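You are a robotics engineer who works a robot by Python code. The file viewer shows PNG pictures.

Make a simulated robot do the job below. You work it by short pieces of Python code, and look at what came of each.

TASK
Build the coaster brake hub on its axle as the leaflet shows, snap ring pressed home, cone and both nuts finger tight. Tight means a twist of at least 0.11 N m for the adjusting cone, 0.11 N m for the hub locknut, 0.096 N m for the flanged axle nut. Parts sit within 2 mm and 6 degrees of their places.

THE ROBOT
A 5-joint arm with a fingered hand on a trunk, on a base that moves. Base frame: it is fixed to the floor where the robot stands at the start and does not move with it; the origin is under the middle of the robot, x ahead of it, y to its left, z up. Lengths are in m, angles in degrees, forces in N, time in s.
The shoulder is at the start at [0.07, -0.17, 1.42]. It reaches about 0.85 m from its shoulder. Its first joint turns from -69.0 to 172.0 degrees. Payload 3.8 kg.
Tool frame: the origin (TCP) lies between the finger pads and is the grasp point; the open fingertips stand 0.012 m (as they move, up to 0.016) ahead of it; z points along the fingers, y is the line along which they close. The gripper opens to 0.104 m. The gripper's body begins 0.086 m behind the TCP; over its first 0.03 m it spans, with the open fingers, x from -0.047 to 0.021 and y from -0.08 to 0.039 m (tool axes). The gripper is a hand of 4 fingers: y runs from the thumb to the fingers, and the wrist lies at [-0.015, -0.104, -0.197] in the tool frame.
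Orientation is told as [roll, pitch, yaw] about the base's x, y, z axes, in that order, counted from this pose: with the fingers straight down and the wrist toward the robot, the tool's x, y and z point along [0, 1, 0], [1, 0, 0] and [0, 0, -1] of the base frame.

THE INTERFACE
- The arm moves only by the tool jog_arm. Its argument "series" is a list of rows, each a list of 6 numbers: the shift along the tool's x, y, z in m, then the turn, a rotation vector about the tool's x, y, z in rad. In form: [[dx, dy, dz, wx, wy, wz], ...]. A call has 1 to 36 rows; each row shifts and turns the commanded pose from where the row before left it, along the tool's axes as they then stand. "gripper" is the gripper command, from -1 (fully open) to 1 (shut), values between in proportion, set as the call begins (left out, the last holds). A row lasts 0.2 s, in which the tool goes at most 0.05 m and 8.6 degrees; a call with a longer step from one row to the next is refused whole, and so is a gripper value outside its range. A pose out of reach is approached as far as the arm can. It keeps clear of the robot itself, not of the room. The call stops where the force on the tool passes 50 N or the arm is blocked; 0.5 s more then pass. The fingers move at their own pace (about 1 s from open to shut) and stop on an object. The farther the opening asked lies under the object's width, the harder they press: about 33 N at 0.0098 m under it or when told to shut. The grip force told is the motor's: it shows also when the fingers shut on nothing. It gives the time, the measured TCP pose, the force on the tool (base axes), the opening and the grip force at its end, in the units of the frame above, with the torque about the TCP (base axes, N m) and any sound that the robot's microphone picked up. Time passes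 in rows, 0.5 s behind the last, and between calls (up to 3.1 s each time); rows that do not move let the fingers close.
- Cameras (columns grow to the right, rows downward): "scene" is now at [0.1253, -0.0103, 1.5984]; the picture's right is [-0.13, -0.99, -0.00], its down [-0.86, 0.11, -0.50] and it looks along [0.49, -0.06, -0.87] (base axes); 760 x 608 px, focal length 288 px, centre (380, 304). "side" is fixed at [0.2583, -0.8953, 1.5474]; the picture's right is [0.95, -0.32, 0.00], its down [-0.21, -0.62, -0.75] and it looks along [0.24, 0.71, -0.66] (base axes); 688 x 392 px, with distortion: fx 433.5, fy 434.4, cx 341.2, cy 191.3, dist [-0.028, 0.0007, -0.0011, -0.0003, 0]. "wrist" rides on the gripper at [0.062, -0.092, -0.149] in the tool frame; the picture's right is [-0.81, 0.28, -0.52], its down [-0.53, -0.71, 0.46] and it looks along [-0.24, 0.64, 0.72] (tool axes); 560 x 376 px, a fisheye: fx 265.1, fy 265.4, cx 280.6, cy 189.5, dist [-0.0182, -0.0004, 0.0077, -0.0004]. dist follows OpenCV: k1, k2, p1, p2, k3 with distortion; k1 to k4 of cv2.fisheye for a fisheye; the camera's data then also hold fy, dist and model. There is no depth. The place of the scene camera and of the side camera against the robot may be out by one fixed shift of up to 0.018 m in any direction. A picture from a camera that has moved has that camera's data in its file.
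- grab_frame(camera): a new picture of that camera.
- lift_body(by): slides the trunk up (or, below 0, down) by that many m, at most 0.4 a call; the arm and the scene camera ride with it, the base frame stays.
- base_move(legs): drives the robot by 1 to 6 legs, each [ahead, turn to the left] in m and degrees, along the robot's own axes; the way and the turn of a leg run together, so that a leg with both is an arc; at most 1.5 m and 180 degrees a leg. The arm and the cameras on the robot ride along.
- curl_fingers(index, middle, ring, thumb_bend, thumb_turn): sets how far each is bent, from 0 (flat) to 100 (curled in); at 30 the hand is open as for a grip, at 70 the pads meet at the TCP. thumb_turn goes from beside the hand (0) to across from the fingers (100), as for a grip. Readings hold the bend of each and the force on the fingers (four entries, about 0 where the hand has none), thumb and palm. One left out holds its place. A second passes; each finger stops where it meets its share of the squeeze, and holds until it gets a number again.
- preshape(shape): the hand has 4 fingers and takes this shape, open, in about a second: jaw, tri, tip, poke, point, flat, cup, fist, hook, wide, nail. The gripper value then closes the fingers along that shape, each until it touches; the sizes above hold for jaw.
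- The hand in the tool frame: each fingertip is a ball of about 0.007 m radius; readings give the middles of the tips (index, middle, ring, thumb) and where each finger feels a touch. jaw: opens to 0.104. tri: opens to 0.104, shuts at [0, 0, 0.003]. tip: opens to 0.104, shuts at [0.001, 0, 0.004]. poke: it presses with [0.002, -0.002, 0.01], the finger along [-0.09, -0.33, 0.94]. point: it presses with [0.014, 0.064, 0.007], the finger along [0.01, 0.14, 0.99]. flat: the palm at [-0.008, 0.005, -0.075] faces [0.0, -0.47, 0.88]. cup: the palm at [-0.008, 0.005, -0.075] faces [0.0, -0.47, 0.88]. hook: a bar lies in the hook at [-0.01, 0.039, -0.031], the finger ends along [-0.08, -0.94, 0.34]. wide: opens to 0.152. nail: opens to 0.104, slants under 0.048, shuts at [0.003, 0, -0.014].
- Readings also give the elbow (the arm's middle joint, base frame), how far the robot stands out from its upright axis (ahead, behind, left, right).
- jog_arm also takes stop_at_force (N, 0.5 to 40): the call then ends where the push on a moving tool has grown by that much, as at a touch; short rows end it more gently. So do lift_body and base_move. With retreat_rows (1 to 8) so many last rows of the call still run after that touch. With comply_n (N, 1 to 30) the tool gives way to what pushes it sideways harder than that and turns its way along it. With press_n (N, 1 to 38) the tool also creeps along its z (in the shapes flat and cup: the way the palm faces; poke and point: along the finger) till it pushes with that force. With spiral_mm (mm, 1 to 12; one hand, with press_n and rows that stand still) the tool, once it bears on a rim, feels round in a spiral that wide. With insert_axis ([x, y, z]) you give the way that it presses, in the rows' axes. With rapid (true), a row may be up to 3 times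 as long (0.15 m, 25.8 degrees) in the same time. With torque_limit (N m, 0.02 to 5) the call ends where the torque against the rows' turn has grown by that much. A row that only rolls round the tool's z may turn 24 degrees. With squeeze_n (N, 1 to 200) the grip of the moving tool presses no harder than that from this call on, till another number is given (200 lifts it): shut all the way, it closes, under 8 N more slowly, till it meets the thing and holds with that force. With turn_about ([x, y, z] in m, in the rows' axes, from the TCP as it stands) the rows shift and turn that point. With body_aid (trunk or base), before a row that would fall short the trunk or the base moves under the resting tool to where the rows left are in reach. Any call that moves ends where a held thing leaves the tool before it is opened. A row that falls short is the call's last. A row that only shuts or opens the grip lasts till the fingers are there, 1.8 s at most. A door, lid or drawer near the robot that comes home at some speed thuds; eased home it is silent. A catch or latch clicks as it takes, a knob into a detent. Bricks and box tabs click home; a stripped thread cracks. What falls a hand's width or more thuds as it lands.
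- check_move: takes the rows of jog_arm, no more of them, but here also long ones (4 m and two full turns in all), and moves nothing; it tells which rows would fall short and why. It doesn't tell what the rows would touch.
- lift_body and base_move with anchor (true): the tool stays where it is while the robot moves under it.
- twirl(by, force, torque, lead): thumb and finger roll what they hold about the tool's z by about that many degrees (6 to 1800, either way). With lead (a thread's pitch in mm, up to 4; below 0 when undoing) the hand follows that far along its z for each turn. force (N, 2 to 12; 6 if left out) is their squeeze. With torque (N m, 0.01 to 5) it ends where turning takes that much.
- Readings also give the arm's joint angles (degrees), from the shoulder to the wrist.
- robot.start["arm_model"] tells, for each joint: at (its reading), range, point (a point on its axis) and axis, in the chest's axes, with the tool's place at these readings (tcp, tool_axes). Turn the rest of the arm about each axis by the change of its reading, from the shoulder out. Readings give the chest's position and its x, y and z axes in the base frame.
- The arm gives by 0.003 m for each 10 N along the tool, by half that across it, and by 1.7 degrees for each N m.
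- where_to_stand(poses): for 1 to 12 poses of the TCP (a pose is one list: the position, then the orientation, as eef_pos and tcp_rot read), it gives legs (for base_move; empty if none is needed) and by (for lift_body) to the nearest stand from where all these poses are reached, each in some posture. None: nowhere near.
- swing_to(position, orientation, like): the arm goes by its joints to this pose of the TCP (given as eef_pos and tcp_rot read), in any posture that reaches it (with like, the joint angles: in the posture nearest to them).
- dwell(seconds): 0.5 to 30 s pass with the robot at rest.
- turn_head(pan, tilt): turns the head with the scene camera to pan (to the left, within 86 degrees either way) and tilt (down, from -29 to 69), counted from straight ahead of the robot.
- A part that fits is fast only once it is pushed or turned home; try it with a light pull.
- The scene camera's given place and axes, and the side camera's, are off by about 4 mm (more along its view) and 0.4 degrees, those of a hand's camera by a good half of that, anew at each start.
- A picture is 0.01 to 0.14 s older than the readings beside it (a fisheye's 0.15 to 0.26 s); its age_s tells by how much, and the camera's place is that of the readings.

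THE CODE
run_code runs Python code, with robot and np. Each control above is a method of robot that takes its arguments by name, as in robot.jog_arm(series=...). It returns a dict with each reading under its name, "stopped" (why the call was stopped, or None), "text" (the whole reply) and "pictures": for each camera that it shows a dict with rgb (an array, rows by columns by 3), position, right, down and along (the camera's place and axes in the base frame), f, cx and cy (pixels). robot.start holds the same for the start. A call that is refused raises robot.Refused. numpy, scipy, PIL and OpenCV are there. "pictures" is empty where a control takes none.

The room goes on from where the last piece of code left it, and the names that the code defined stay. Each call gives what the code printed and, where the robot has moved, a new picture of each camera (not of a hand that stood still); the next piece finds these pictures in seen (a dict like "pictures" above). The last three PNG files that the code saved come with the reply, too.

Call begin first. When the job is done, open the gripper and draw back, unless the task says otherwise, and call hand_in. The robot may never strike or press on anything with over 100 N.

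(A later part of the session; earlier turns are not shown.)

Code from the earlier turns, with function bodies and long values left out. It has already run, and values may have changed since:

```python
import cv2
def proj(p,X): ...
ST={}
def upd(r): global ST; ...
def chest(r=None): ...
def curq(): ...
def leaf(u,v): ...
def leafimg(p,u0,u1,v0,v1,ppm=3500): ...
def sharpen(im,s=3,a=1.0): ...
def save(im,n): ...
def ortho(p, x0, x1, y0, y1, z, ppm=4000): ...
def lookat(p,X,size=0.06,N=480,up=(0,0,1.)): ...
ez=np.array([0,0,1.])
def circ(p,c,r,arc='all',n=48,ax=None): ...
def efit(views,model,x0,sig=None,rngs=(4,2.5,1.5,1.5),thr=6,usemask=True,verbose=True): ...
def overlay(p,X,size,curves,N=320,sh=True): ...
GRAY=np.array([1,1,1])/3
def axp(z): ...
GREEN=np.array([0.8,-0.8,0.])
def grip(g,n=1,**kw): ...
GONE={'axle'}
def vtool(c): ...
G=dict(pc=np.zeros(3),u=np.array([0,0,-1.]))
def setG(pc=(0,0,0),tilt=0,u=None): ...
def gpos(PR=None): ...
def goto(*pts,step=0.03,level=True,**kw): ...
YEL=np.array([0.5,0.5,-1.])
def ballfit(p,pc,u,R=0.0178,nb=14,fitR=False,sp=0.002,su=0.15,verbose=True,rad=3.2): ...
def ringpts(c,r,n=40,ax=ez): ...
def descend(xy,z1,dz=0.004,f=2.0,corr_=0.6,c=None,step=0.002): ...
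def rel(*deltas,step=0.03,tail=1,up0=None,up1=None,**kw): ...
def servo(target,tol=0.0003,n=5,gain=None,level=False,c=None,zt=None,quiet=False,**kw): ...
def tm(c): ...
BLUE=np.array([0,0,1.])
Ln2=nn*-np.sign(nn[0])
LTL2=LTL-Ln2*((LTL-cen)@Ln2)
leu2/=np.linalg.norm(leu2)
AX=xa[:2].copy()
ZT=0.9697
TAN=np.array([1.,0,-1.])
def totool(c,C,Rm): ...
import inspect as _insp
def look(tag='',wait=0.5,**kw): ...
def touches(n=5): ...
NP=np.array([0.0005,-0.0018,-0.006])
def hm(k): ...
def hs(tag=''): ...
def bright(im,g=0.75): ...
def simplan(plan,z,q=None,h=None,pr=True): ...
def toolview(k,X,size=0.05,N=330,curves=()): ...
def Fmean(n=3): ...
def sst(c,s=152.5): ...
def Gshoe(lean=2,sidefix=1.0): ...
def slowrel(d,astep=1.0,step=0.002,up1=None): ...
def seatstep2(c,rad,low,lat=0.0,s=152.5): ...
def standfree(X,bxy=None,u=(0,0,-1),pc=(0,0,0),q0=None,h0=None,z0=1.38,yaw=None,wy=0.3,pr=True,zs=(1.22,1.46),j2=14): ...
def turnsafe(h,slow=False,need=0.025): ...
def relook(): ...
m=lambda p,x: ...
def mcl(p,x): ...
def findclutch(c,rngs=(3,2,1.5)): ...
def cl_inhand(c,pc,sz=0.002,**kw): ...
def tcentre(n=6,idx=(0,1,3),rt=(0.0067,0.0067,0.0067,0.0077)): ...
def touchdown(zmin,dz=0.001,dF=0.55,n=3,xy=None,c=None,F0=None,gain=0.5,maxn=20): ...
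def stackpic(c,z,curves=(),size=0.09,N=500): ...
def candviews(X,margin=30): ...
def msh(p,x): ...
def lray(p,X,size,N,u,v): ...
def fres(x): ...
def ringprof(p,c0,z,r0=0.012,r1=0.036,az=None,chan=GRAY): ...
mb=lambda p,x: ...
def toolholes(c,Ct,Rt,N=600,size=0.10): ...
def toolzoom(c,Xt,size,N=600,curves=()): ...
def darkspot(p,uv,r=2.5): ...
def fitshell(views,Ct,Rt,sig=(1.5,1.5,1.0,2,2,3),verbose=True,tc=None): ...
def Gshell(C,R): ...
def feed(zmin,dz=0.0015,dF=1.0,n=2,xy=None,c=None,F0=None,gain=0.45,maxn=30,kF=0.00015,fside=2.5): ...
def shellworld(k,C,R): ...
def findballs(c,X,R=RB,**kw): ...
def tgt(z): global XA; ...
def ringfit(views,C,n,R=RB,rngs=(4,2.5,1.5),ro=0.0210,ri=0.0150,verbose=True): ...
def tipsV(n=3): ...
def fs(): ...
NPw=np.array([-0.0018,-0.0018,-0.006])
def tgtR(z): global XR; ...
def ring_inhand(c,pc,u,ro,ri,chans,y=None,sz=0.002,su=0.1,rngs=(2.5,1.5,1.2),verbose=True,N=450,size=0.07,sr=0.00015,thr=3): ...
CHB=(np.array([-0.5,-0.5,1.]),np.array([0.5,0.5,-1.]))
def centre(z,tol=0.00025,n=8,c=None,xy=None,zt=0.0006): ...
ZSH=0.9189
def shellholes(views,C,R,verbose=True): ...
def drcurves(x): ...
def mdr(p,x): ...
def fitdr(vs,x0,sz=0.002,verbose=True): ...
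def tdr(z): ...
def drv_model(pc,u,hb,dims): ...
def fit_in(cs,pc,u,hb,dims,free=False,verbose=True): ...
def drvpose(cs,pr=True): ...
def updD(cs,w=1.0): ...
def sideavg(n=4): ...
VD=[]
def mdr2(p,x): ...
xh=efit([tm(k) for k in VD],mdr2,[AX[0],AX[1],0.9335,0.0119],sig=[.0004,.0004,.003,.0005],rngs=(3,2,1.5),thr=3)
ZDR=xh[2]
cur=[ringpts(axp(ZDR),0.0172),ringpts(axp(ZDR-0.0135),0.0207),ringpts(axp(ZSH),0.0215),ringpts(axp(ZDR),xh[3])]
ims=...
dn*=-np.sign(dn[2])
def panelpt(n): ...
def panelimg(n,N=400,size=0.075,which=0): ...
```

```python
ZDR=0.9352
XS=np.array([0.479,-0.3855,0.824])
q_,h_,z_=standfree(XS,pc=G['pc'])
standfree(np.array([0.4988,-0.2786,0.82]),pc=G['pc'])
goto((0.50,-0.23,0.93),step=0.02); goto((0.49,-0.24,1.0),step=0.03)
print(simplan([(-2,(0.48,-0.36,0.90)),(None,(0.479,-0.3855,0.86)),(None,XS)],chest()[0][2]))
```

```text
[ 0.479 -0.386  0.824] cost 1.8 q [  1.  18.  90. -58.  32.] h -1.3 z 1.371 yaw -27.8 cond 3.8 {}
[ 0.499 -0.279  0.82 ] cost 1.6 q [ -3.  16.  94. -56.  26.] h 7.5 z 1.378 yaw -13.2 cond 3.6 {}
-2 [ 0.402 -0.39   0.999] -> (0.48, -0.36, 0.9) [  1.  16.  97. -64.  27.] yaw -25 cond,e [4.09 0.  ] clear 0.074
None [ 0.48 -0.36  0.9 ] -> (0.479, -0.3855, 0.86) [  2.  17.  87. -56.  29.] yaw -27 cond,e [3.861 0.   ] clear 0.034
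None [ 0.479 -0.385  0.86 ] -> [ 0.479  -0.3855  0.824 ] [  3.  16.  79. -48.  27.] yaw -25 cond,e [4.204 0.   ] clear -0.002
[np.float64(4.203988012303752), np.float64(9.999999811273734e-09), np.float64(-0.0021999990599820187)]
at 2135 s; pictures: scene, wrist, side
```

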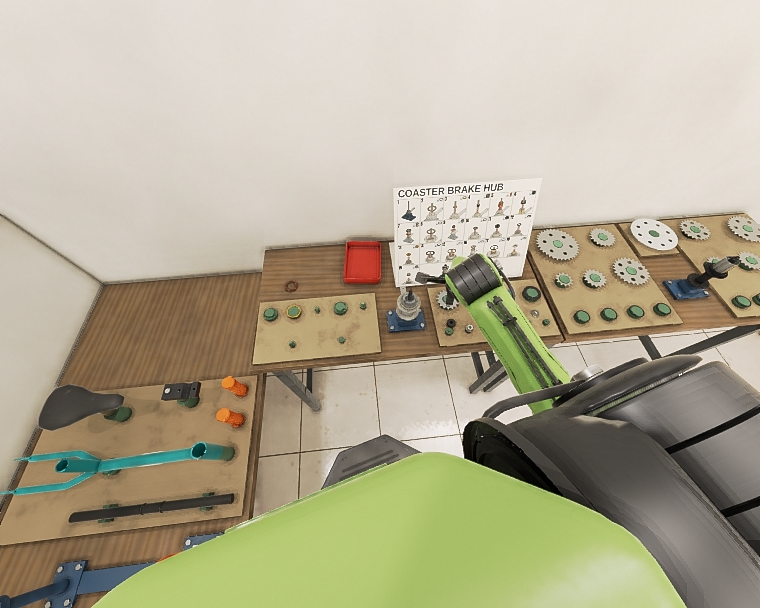

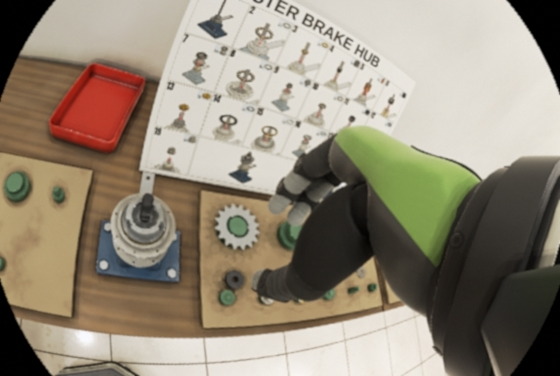

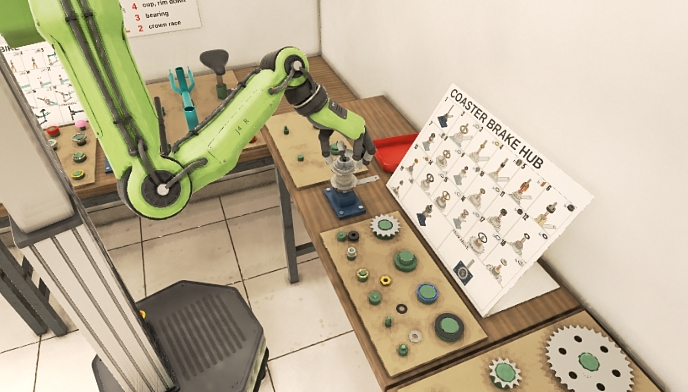

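```python
turnsafe(-2); goto((0.48,-0.36,0.92)); c=relook(); VR=[c]
for d in [(0.50,-0.34,0.865),(0.50,-0.40,0.862),(0.47,-0.45,0.862),(0.52,-0.47,0.862),(0.55,-0.43,0.87)]:
    goto(d,step=0.02); VR.append(look()); print(curq())
PP={'brgS':(0.479,-0.3855,0.824),'cone':(0.4988,-0.2786,0.818),'flnut':(0.4762,-0.3267,0.828),'locknut':(0.5196,-0.4105,0.813)}
save(np.vstack([np.hstack([bright(sharpen(lookat(k,X,0.05,300),3)) for k in VR[1:]]) for X in PP.values()]),'a.png')
```

```text
turn clear 0.094
 loc n=151+0 med=0.23 w=[ 0.1 -0.   0.4 -0.8  0.8 -1.6] sdTCP=[0.08 0.09 0.21]
 loc n=123+0 med=0.25 w=[ 0.2  0.5  0.4  1.1  2.1 -0.4] sdTCP=[0.05 0.05 0.16]
[  4.5  12.2  86.3 -55.8  20.5]
 loc n=84+0 med=0.34 w=[-0.1  1.7  0.8 -0.7 -0.2  0.4] sdTCP=[0.07 0.1  0.24]
[  6.2  17.7  81.8 -55.3  30.1]
 loc n=47+0 med=0.18 w=[-0.5  0.4  1.6 -0.8 -0.1 -1.1] sdTCP=[0.1  0.15 0.27]
[  2.6  23.4  83.3 -56.5  41.1]
 loc n=40+0 med=0.18 w=[-0.8 -0.1  0.6  0.1  0.3 -0.8] sdTCP=[0.09 0.13 0.28]
[ 12.6  22.5  70.3 -53.2  38.1]
 loc n=71+0 med=0.22 w=[-1.6  0.2  0.7 -0.3  1.1  0.9] sdTCP=[0.08 0.11 0.19]
[ 16.6  18.3  68.8 -53.3  30.3]
at 2149 s; pictures: scene, wrist, side, a.png
```

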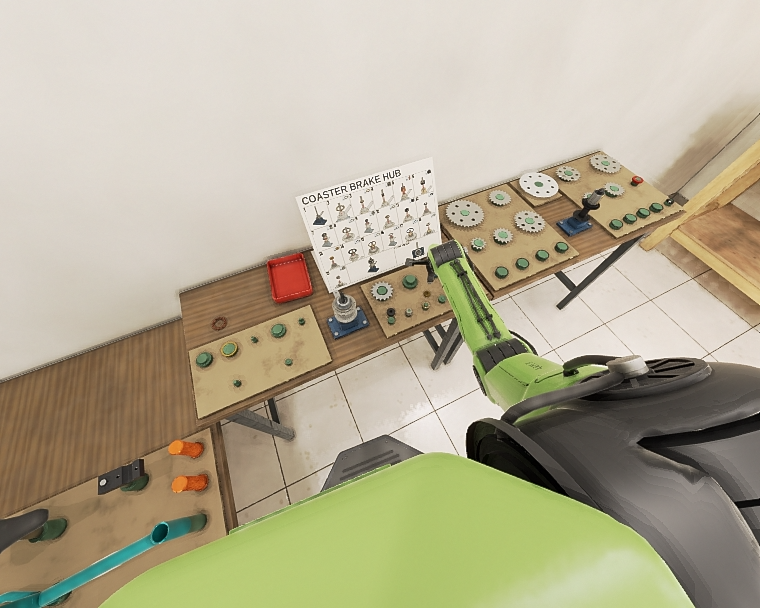

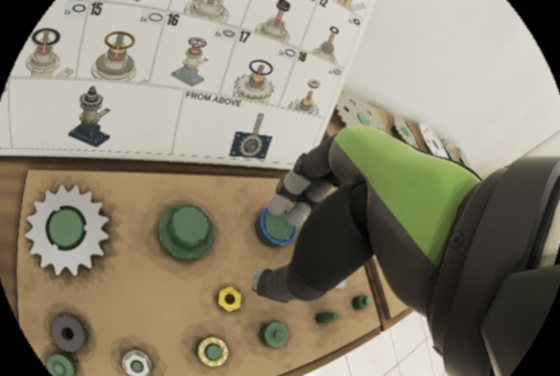

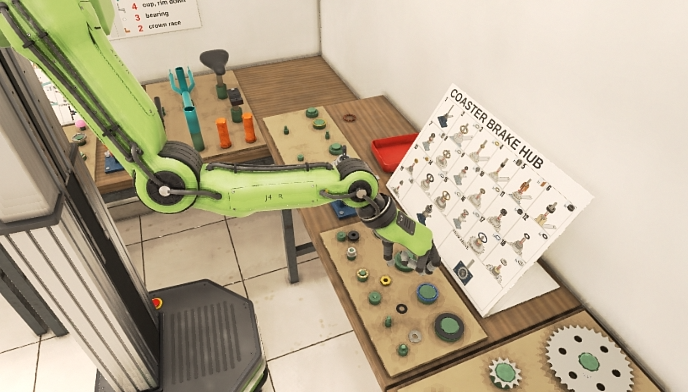

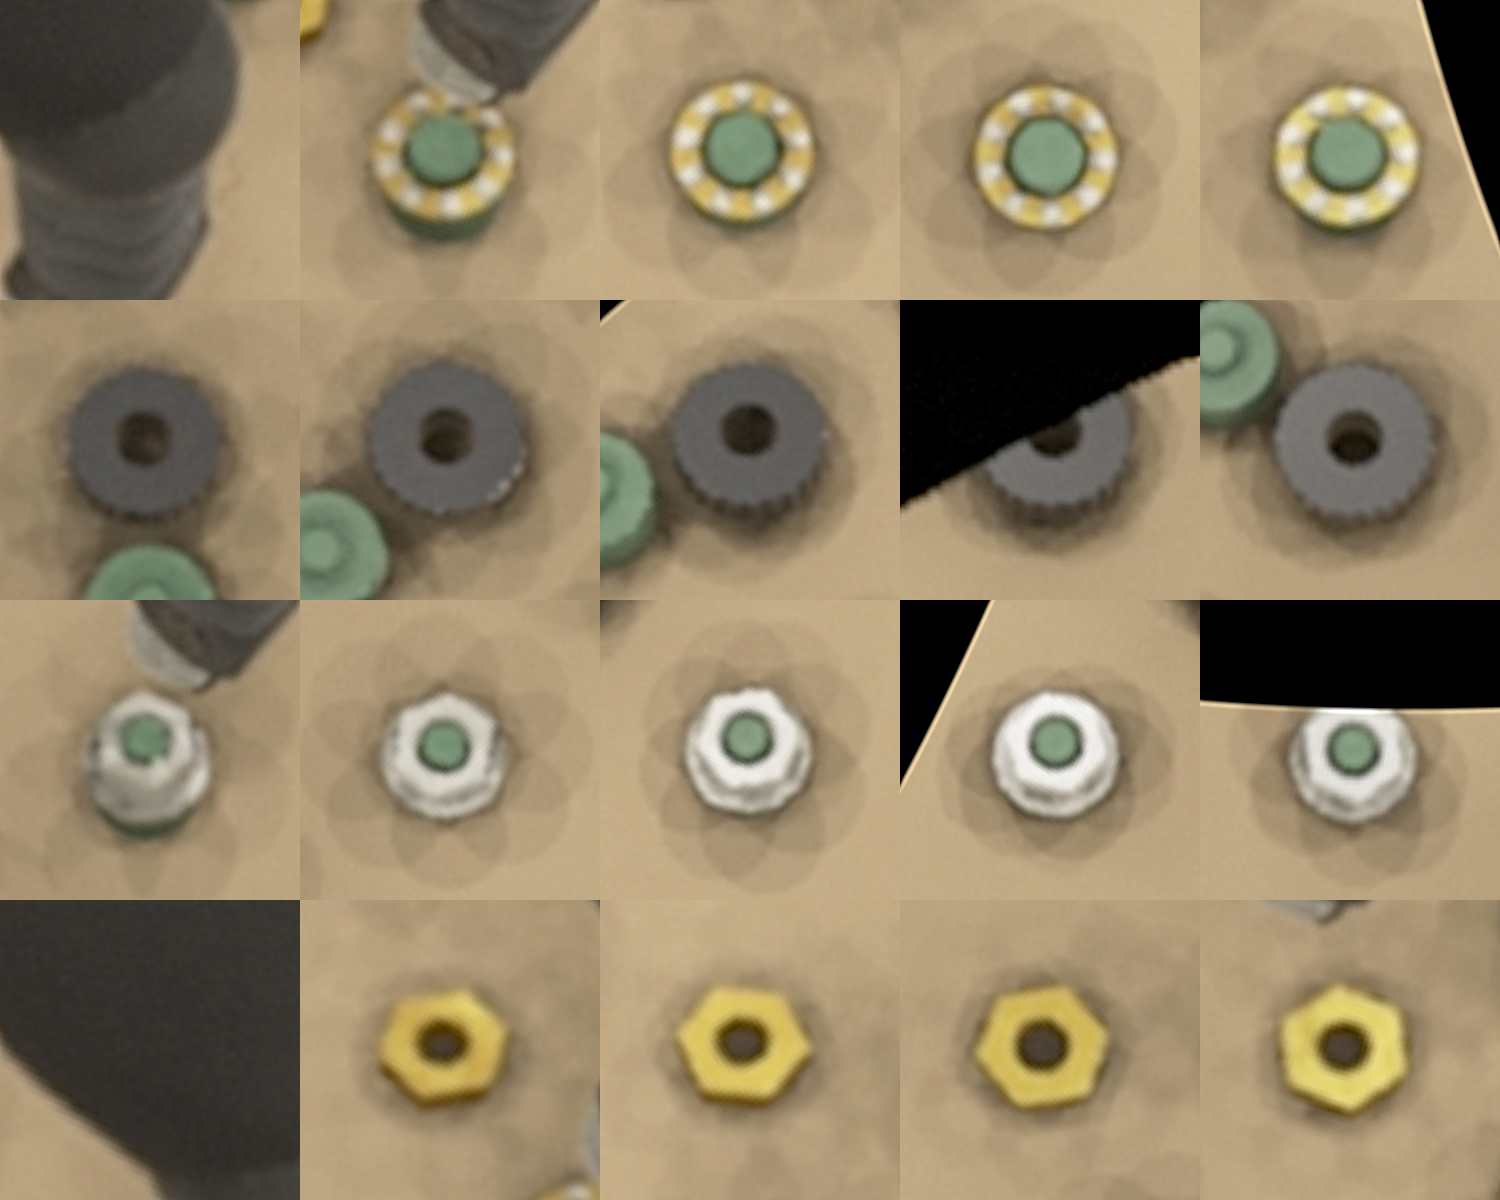

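```python
print(YEL,GREEN,TAN,GRAY,BLUE,CHB)
vs=[tm(k) for k in VR[2:]]
mS=lambda p,x:[(circ(p,x[:3],x[3],'far'),np.array([-0.5,-0.5,0.])),(circ(p,np.r_[x[:2],x[4]],x[5],'all'),np.array([0.3,-0.8,0.0]))]
xS=efit(vs,mS,[0.479,-0.3857,0.8235,0.0118,0.826,0.006],sig=[.002,.002,.002,.0005,.002,.0005],rngs=(2.5,1.5,1.2),thr=3)
mC=lambda p,x:[(circ(p,x[:3],x[3],'far'),np.array([0.5,0.4,0.1])),(circ(p,x[:3],x[4],'all'),np.array([0.1,0.3,0.6]))]
xC=efit([tm(VR[i]) for i in (0,1,2,3,5)],mC,[0.4988,-0.2786,0.8227,0.0125,0.0045],sig=[.002,.002,.002,.0005,.0005],rngs=(2.5,1.5,1.2),thr=3)
mF=lambda p,x:[(circ(p,x[:3],x[3],'all'),np.array([0.5,0.2,0.3])),(circ(p,np.r_[x[:2],x[4]],x[5],(-80,80)),np.array([-0.1,-0.3,-0.6]))]
xF=efit([tm(VR[i]) for i in (1,2,3,4,5)],mF,[0.4762,-0.3267,0.8326,0.0045,0.8225,0.0105],sig=[.002,.002,.002,.0005,.002,.0005],rngs=(2.5,1.5,1.2),thr=3)
rows_=[]
for m,x,X in ((mS,xS,PP['brgS']),(mC,xC,PP['cone']),(mF,xF,PP['flnut'])):
    rows_.append(np.hstack([bright(overlay(k,X,0.04,[cv[0] for cv,ch in m(k,x)],360)) for k in (VR[2],VR[3],VR[5])]+[bright(sharpen(lookat(sideavg(3),X,0.05,360),2))]))
save(np.vstack(rows_),'a.png')
```

```text
[ 0.5  0.5 -1. ] [ 0.8 -0.8  0. ] [ 1.  0. -1.] [0.3333 0.3333 0.3333] [0. 0. 1.] (array([-0.5, -0.5,  1. ]), array([ 0.5,  0.5, -1. ]))
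  fit [ 479.85 -384.68  824.75   11.46  825.44    5.5 ] sd [0.03 0.04 0.33 0.08 0.15 0.02] n 271/280 med 0.18px
  fit [ 499.35 -277.71  823.52   12.66    4.58] sd [0.03 0.03 0.1  0.05 0.02] n 319/350 med 0.12px
  fit [ 476.93 -326.07  832.7     4.6   822.43   10.55] sd [0.02 0.02 0.1  0.02 0.29 0.04] n 337/345 med 0.15px
at 2149 s; pictures: a.png
```

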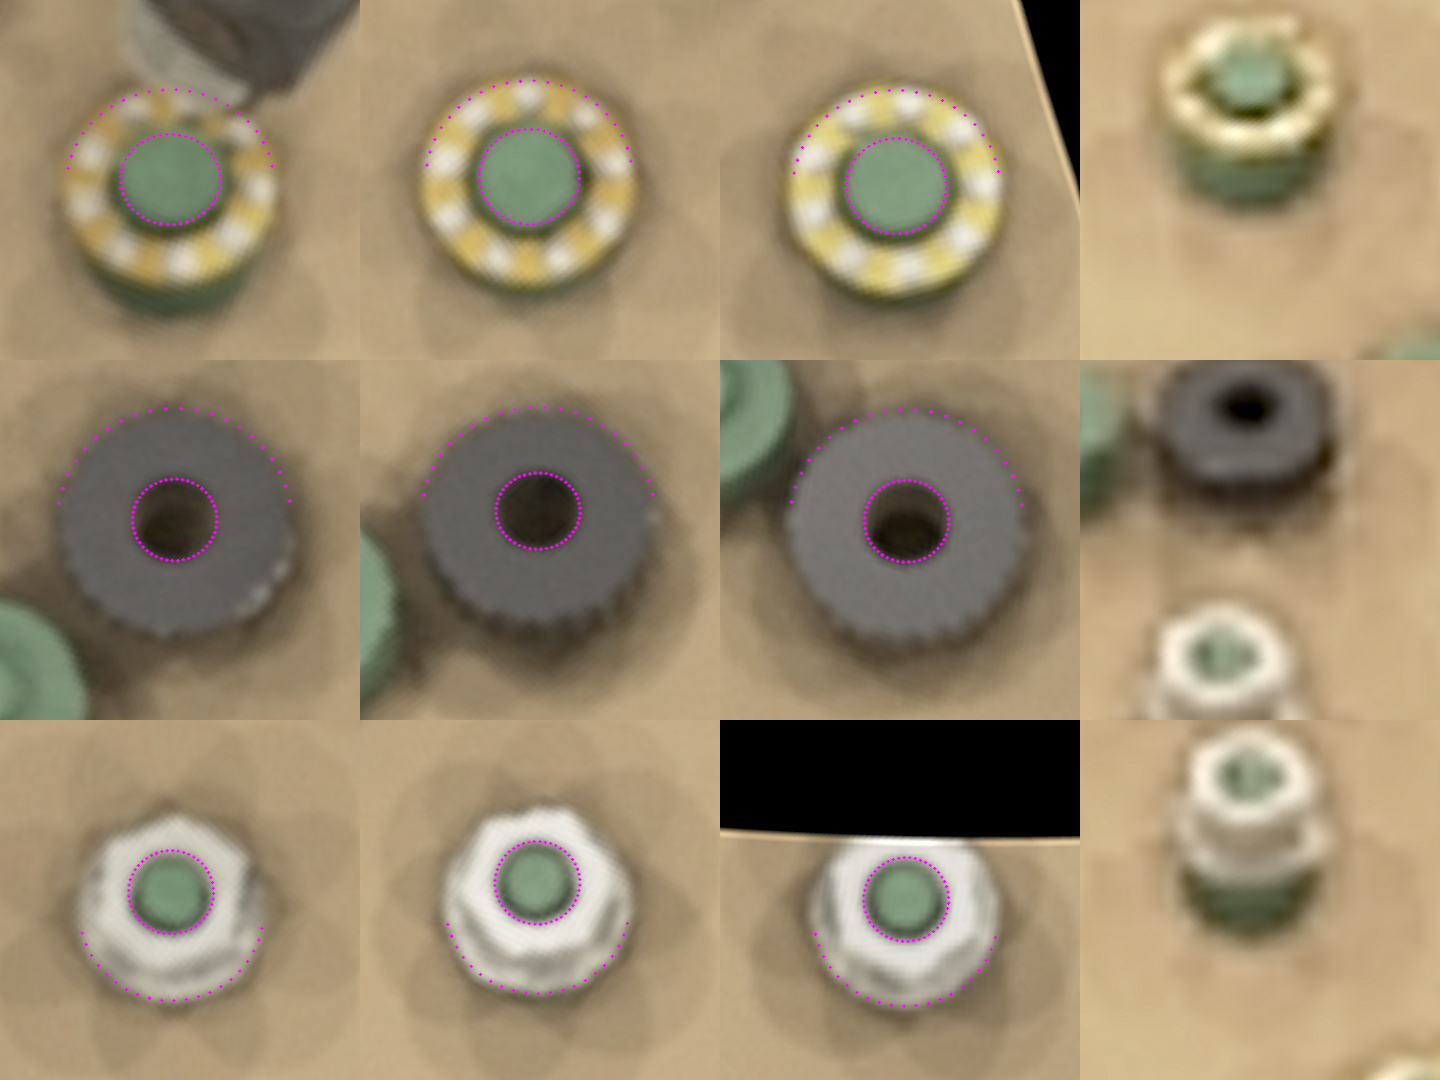

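```python
goto((0.49,-0.39,0.875),step=0.02)
upd(robot.preshape(shape='nail')); grip(0.38,4,squeeze_n=10); fs(); print(tipsV(4)*1000)
print(NP,NPw)
setG(NP,6)
XS=np.array([0.47985,-0.38468,0.8236])
slowrel(np.r_[XS[:2],0.85]-gpos()[0],astep=3,step=0.01,up1=ez); print(gpos(),curq())
c=servo(np.r_[XS[:2],0.836],tol=0.0004,level=True,n=3)
T=tipsV(4); print(T*1000)
save(np.hstack([toolview(c,NP+[0,0,0.006],0.06,600,[T[[0,3]]]),bright(sharpen(lookat(sideavg(3),XS,0.08,600),2))]),'a.png')
```

```text
open 0.032 bend {'bend': [70.0, 93.0, 95.0, 50.0, 100.0]} tips [[2.0, 24.0, -13.0], [-9.0, -3.0, -47.0], [-26.0, -8.0, -55.0], [3.0, -24.0, -15.0]] ff [0.0, 0.0, 0.0, 0.0, 0.1, 0.1] nail
[[  0.    21.65 -12.2 ]
 [-11.1   -4.95 -46.2 ]
 [-27.9   -9.35 -54.  ]
 [  0.4  -25.35 -13.5 ]]
[ 0.0005 -0.0018 -0.006 ] [-0.0018 -0.0018 -0.006 ]
(array([ 0.4802, -0.385 ,  0.849 ]), array([-0.0053,  0.0014,  1.    ])) [  1.1  17.1  82.5 -49.6  38.7]
  servo 0: err mm [ -0.82  -2.33 -14.99] tilt deg [-0.33 -0.  ] n 97 F [0.2, 0.2, -0.2] 
  servo 1: err mm [-0.05 -0.95 -1.03] tilt deg [-0.2 -0.1] n 78 F [-0.5, -1.1, -0.4] 
  servo 2: err mm [-0.14 -0.73 -0.38] tilt deg [-0.26 -0.09] n 78 F [0.9, -0.1, -0.3] 
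  servo 3: err mm [-0.64  0.8  -0.47] tilt deg [-0.2   0.02] n 77 F [-0.4, 0.1, 0.3] 
[[  0.    21.65 -12.2 ]
 [-11.1   -4.95 -46.2 ]
 [-27.9   -9.35 -54.  ]
 [  0.4  -25.35 -13.5 ]]
at 2163 s; pictures: scene, wrist, side, a.png
```

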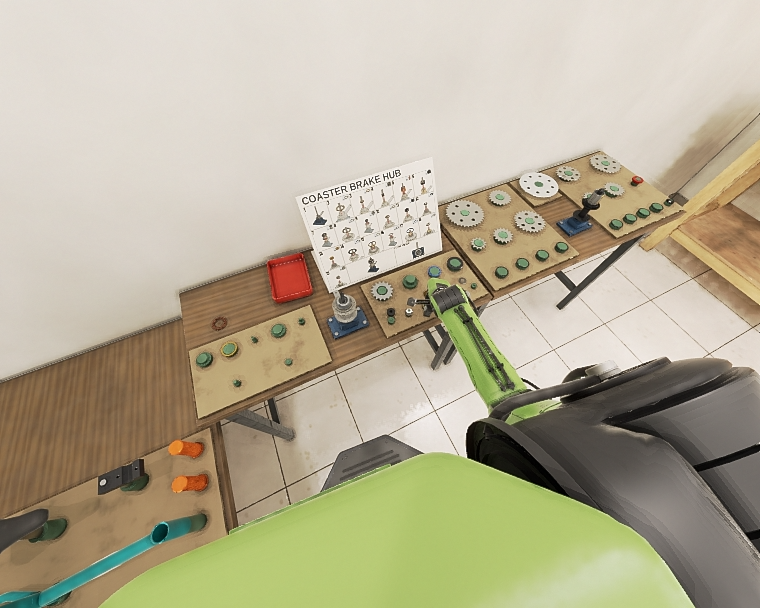

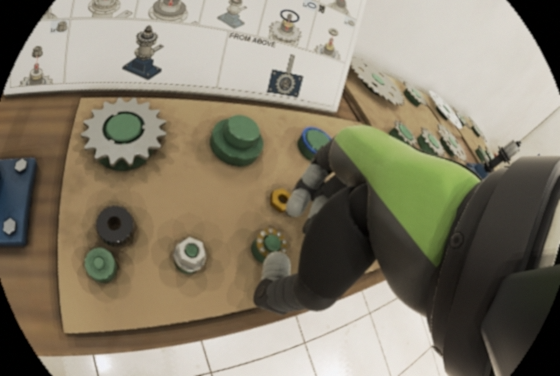

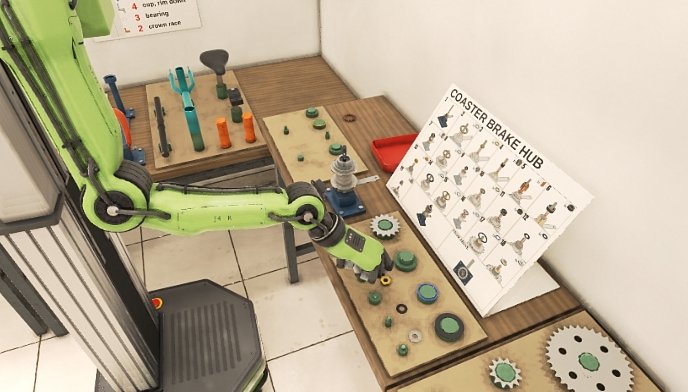

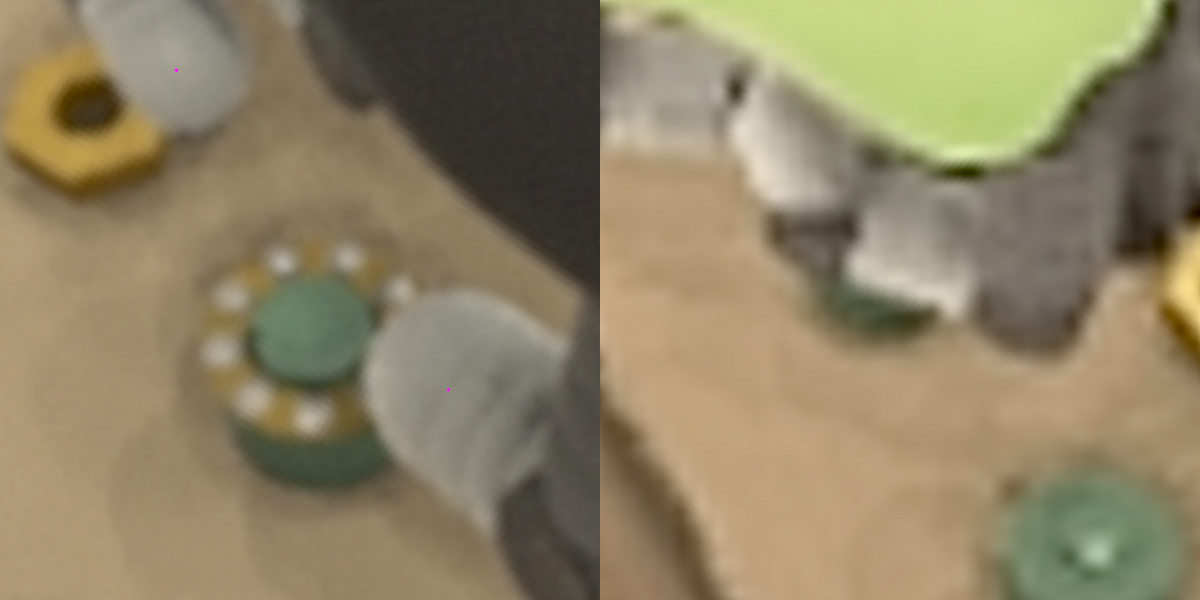

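```python
F0=Fmean(4)
grip(0.45,3)
rel((0,0,-0.011),step=0.003,stop_at_force=2,soft=True)
c=centre(0.8222,xy=XS[:2],n=6,zt=0.0003,tol=0.0004); print(Fmean(3)-F0)
grip(0.75,12,squeeze_n=5); hs(); print(Fmean(3)-F0); fs()
c=look(verbose=False); print(gpos(vtool(c))[0]*1000); c_pick=c
save(toolview(c,NP+[0,0,0.0],0.05,600),'a.png')
```

```text
centred in 3 err [-0.08 -0.34 -0.14] tilt [-0.2  -0.11] F [0.7, 0.1, 0.2] ff 0.1 0.0
[-0.1317 -0.12   -0.2383]
 open 0.017 ff 5.6 5.4 touch [[2.3, 11.2, -7.3], [3.0, -12.9, -8.2]] q [  2.  16.  75. -43.  37.]
[-0.355  -0.6233  2.565 ]
open 0.017 bend {'bend': [73.0, 100.0, 100.0, 50.0, 100.0]} tips [[2.0, 15.0, -14.0], [-9.0, -3.0, -57.0], [-25.0, -5.0, -64.0], [3.0, -17.0, -15.0]] ff [5.8, 0.0, 0.0, 0.1, 5.6, 0.0] nail
[ 479.6188 -384.8203  822.9412]
at 2178 s; pictures: scene, wrist, side, a.png
```

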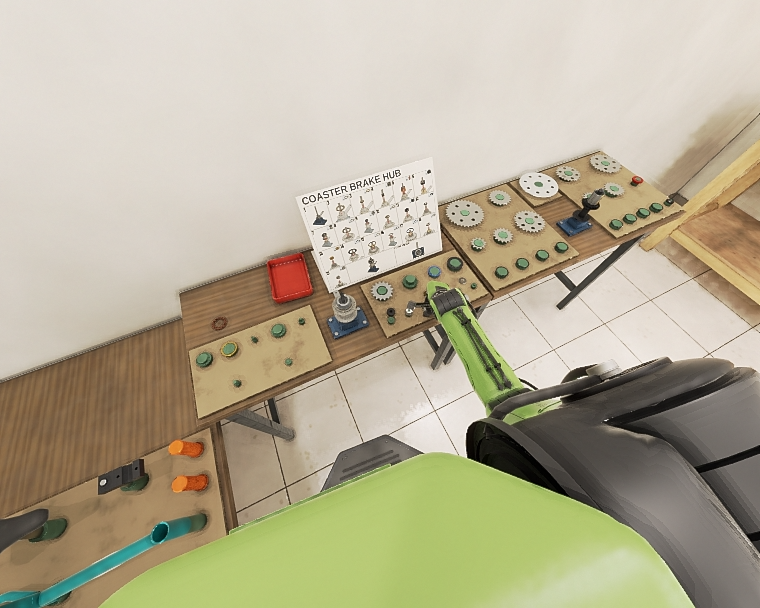

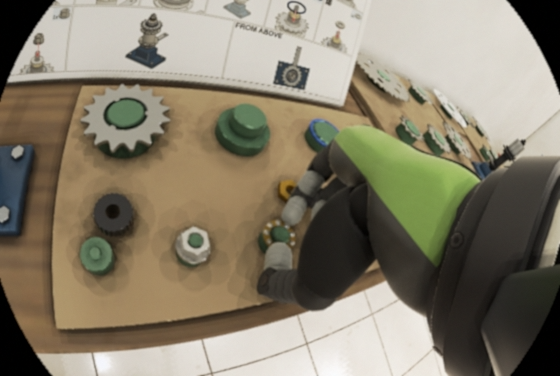

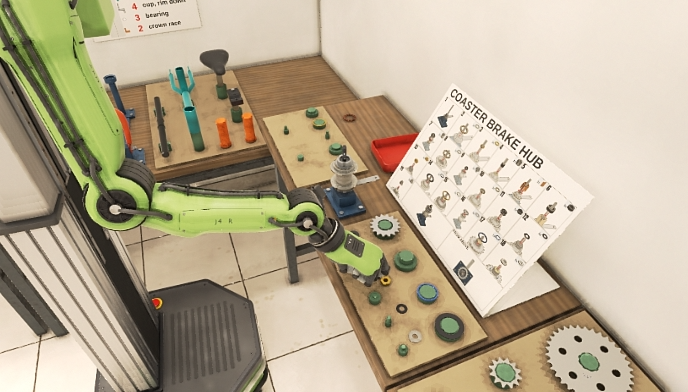

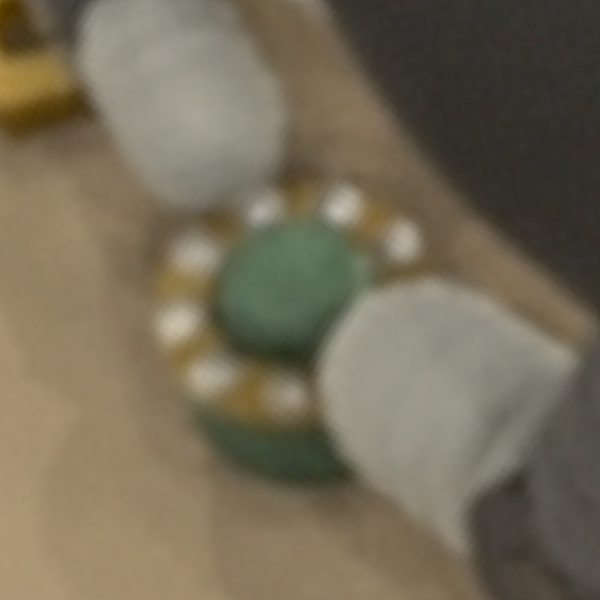

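```python
ims=[]
for d in (0.001,0.0015,0.003,0.006):
    r=rel((0,0,d),step=0.001,soft=True); F=Fmean(2)-F0; c=look(wait=0,verbose=False); print(np.round(gpos(vtool(c))[0]*1000,1),np.round(F,2)); hs(); ims.append(toolview(c,NP,0.05,400))
    if r['stopped'] or ST['opening']<0.012: break
save(np.hstack(ims),'a.png')
```

```text
[ 479.5 -385.1  823. ] [-0.1 -0.1  0.6]
 open 0.017 ff 6.0 5.9 touch [[2.1, 11.9, -9.3], [1.9, -12.6, -8.1]] q [  2.  16.  75. -44.  37.]
[ 479.5 -385.2  823.8] [-0.17 -0.34 -0.02]
 open 0.017 ff 5.3 5.2 touch [[1.0, 11.3, -8.1], [1.9, -12.2, -7.6]] q [  2.  16.  76. -44.  38.]
[ 480.1 -385.3  827.4] [ 0.21 -0.26 -0.25]
 open 0.017 ff 5.3 5.3 touch [[1.1, 11.0, -7.6], [2.0, -11.7, -7.2]] q [  2.  16.  76. -44.  38.]
[ 479.1 -386.1  833.4] [-0.24 -0.15 -0.18]
 open 0.017 ff 5.3 5.2 touch [[1.5, 10.6, -7.7], [1.2, -11.8, -6.8]] q [  2.  17.  78. -46.  38.]
at 2186 s; pictures: scene, wrist, side, a.png
```

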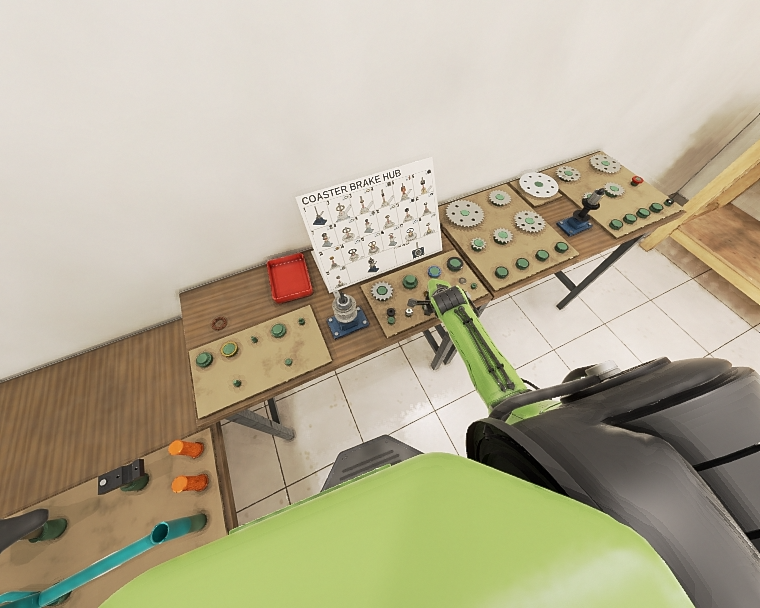

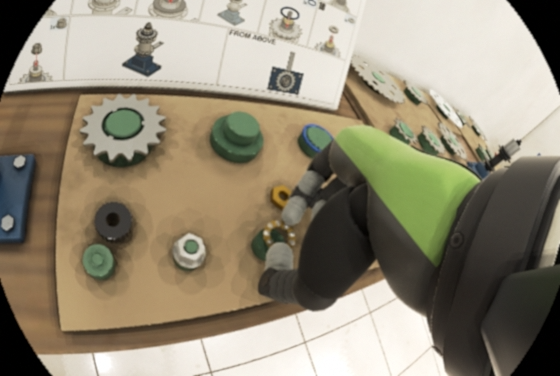

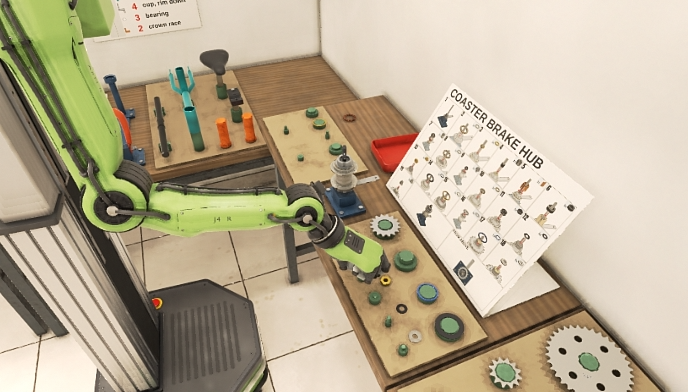

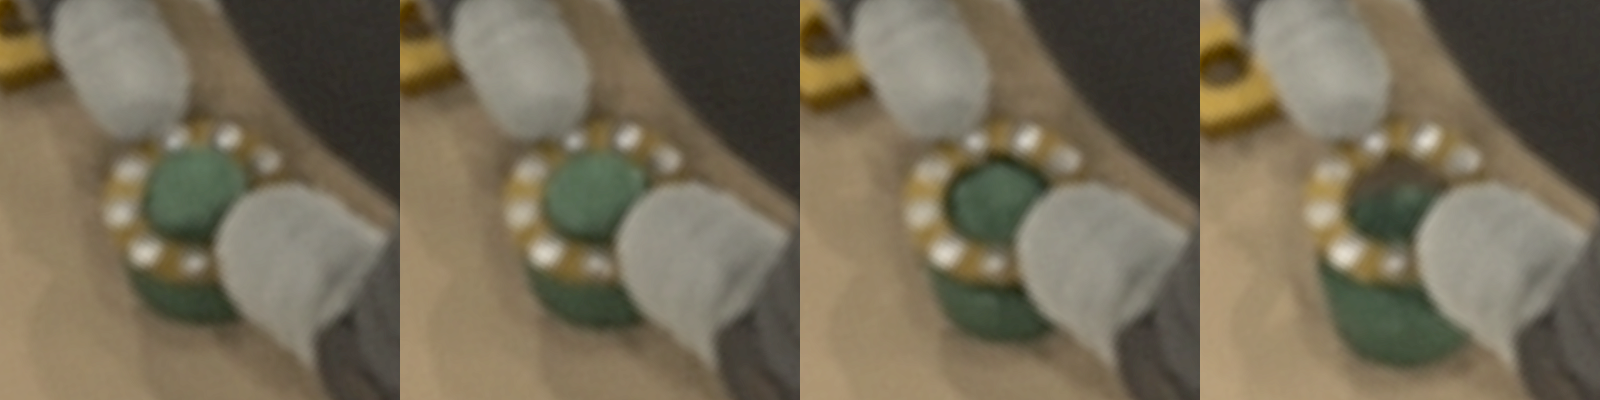

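```python
GONE.add('brgS')
rel((0,0,0.02),step=0.004); c=look(verbose=False)
Ct,Rt=totool(c_pick,XS,np.eye(3)); u0=Rt[:,2]; print(Ct*1000,u0)
RC=np.array([-0.7,-0.1,0.8])
pa,ua,ima=ring_inhand(c_pick,Ct,u0,0.0117,0.0072,(RC,-RC),sz=0.0002,su=0.005,size=0.04,sr=0.0004)
pb,ub,imb=ring_inhand(c,Ct,u0,0.0117,0.0072,(RC,-RC),sz=0.0005,su=0.1,size=0.04,sr=0.0004)
print(touches(6))
save(np.hstack([ima,imb]),'a.png')
```

```text
[ 0.8114 -1.6797 -6.6276] [ 0.1072  0.0036 -0.9942]
  ring pc [ 0.92 -1.9  -6.63] u [ 0.108  0.003 -0.994] dr [ 0.41 -0.28]
  ring pc [ 0.96 -2.72 -6.59] u [ 0.105  0.022 -0.994] dr [ 0.29 -0.37]
(array([ 1. , 10.9, -7.9]), array([  2. , -11.8,  -7.2]), array([-0. , -0. ,  0.1]))
at 2191 s; pictures: scene, wrist, side, a.png
```

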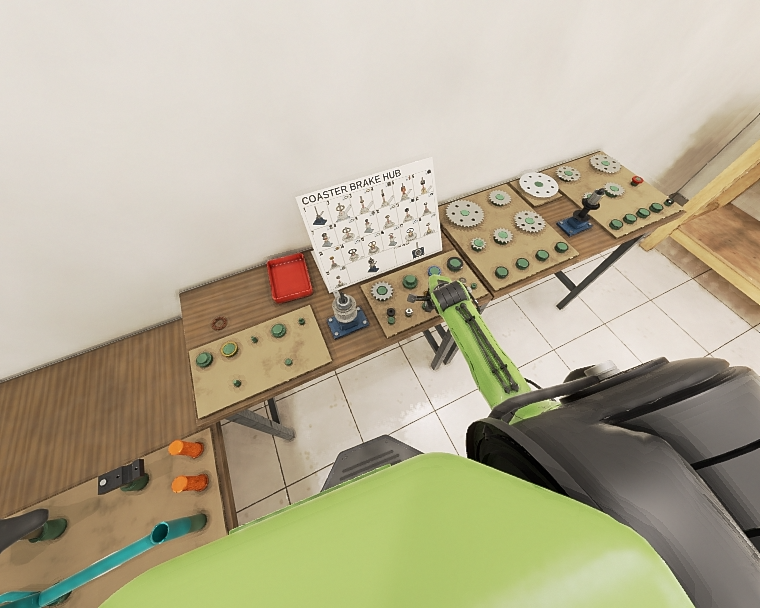

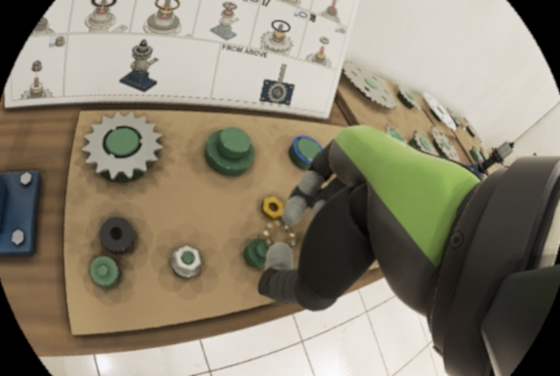

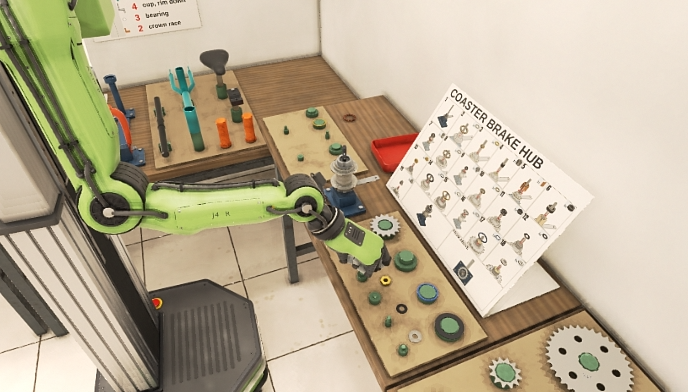

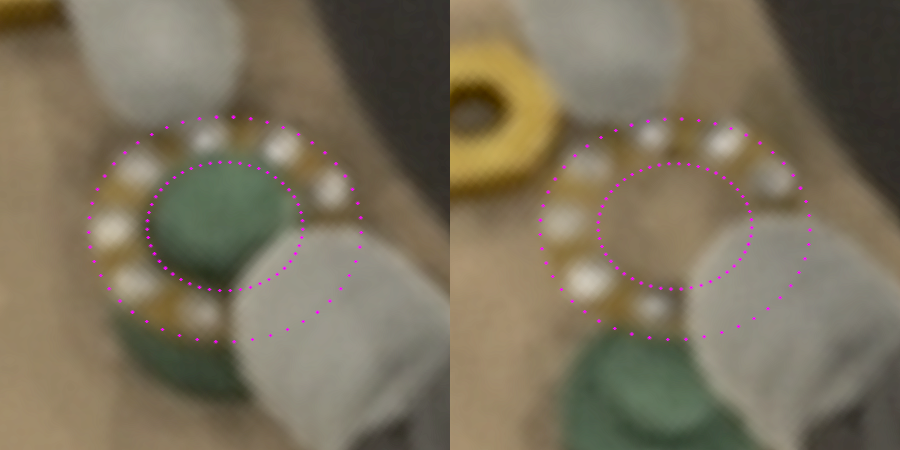

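```python
pa,ua,Ra=ballfit(c_pick,Ct,u0,R=0.0094,nb=9,fitR=True,sp=0.0006,su=0.01,rad=2.6)
pb,ub,_=ballfit(c,pa,ua,R=Ra,nb=9,sp=0.0006,su=0.1,rad=2.6)
setG(Ct+pb-pa,u=u0)
print(simplan([(None,(0.48,-0.37,1.0)),(17,axp(1.0)),(None,axp(0.935))],chest()[0][2]))
goto((0.48,-0.37,1.0),step=0.012); hs()
turnsafe(17,slow=True); c=relook(); hs(); ballfit(c,pa,ua,R=Ra,nb=9,sp=0.0006,su=0.1,rad=2.6); print(gpos())
```

```text
balls 5 pc [ 1.22 -1.76 -6.41] u [ 0.108  0.006 -0.994] tilt 6.2 0.4 R 9.69 res 0.23
  balls 5 pc [ 1.05 -1.88 -6.48] u [ 0.127  0.036 -0.991] tilt 7.3 2.0 R 9.69 res 0.08
None [ 0.479 -0.387  0.853] -> (0.48, -0.37, 1.0) [  3.  21. 111. -82.  46.] yaw -41 cond,e [4.026 0.   ] clear 0.015
17 [ 0.557 -0.197  1.   ] -> [ 0.5226 -0.1475  1.    ] [ -1.  14. 117. -81.  34.] yaw -10 cond,e [3.467 0.   ] clear 0.03
None [ 0.523 -0.148  1.   ] -> [ 0.5226 -0.1475  0.935 ] [ -3.  13. 107. -67.  31.] yaw -7 cond,e [3.31 0.  ] clear 0.005
[np.float64(4.026351490201602), np.float64(9.990701731635952e-09), np.float64(0.004558612131865342)]
 open 0.0167 ff 5.2 5.0 touch [[0.9, 11.9, -8.4], [2.4, -11.6, -6.8]] q [  3.  21. 111. -82.  46.]
turn clear 0.04
 loc n=141+0 med=0.46 w=[-0.1 -0.   0.1  1.  -0.   2.5] sdTCP=[0.12 0.09 0.09]
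 open 0.0167 ff 5.0 5.0 touch [[0.4, 11.0, -7.4], [2.8, -11.5, -7.0]] q [  3.  21. 111. -82.  46.]
  balls 5 pc [ 1.06 -1.68 -6.62] u [ 0.08   0.013 -0.997] tilt 4.6 0.7 R 9.69 res 0.16
(array([ 0.5571, -0.1977,  0.9994]), array([ 0.0017, -0.0053,  1.    ]))
at 2198 s; pictures: scene, wrist, side
```

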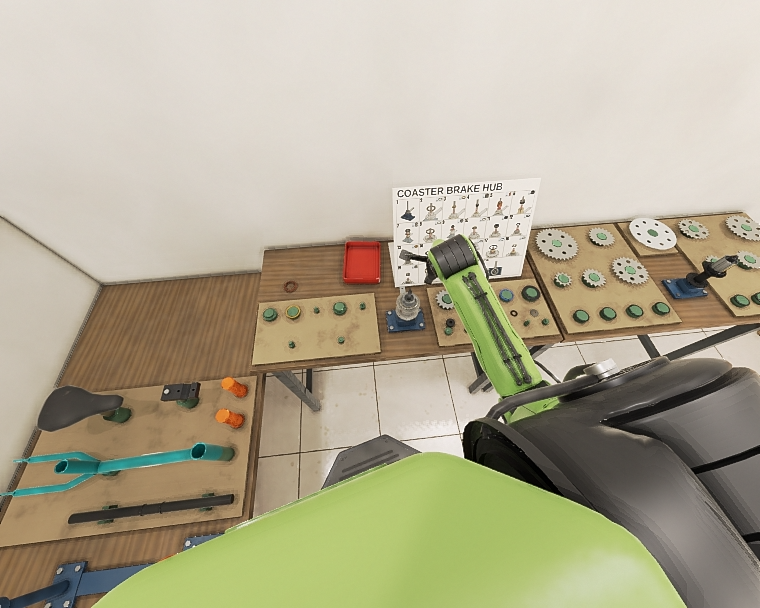

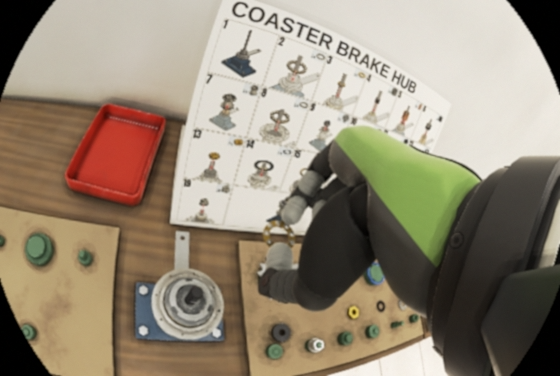

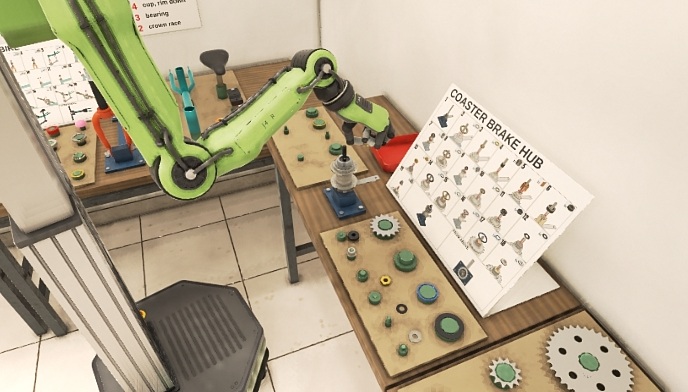

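```python
goto(axp(0.99),step=0.012); c=servo(axp(ZT+0.006),tol=0.0004,level=True,n=3)
pb,ub,_=ballfit(c,pa,ua,R=Ra,nb=9,sp=0.0006,su=0.1,rad=2.6); setG(Ct+pb-pa,u=u0)
F0=Fmean(3)
c=descend(AX,0.941,dz=0.005,f=1.5,c=c)
c=centre(0.9405,n=5); pb,ub,_=ballfit(c,pa,ua,R=Ra,nb=9,sp=0.0006,su=0.1,rad=2.6); hs(); print(Fmean(3)-F0)
save(np.hstack([toolview(c,G['pc'],0.06,600),bright(sharpen(lookat(sideavg(3),axp(0.94),0.08,600),2))]),'a.png')
```

```text
servo 0: err mm [ -1.06  -1.53 -15.23] tilt deg [-0.04 -0.1 ] n 101 F [0.0, 0.4, 0.4] 
  servo 1: err mm [-0.82 -1.38 -1.12] tilt deg [-0.01 -0.14] n 106 F [-0.6, -0.7, 0.1] 
  servo 2: err mm [ 0.13  0.12 -0.53] tilt deg [-0.07 -0.05] n 109 F [0.5, 0.0, -0.7] 
  balls 5 pc [ 1.16 -1.87 -6.42] u [ 0.142  0.066 -0.988] tilt 8.2 3.8 R 9.69 res 0.14
  z 971.1 xy err [ 0.73 -0.77] F [-0.1, 0.1, -0.4] ff [5.1, 0.0, 0.0, 0.0, 4.9, 0.0] open 0.0167
  z 965.7 xy err [-0.32  0.93] F [-0.8, 0.1, 0.2] ff [5.1, 0.1, 0.1, 0.0, 4.9, 0.0] open 0.0167
  z 960.2 xy err [-0.36 -0.11] F [-0.7, 0.1, 0.8] ff [5.1, 0.0, 0.1, 0.0, 4.9, 0.1] open 0.0167
  z 955.7 xy err [-0.33 -0.36] F [0.1, 0.2, 0.3] ff [4.9, 0.1, 0.0, 0.0, 4.7, 0.0] open 0.0167
  z 949.8 xy err [1.38 0.18] F [0.3, 0.1, 0.5] ff [4.8, 0.1, 0.1, 0.0, 4.8, 0.0] open 0.0167
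  z 945.2 xy err [-0.07  0.04] F [-0.1, -0.7, -0.2] ff [4.8, 0.1, 0.1, 0.1, 4.8, 0.0] open 0.0167
  z 941.1 xy err [-0.25  0.1 ] F [0.4, -0.5, -0.4] ff [4.9, 0.1, 0.0, 0.1, 4.9, 0.0] open 0.0167
  centred in 5 err [-0.14 -0.15  0.15] tilt [-0.05 -0.04] F [0.0, 0.1, 0.0] ff 5.2 5.1
  balls 5 pc [ 1.51 -2.   -6.19] u [ 0.111  0.057 -0.992] tilt 6.4 3.3 R 9.69 res 0.12
 open 0.0165 ff 5.2 5.1 touch [[0.8, 10.5, -8.2], [2.9, -12.2, -7.5]] q [ -3.  13. 108. -69.  32.]
[-0.0867 -0.2667 -0.1167]
at 2223 s; pictures: scene, wrist, side, a.png
```

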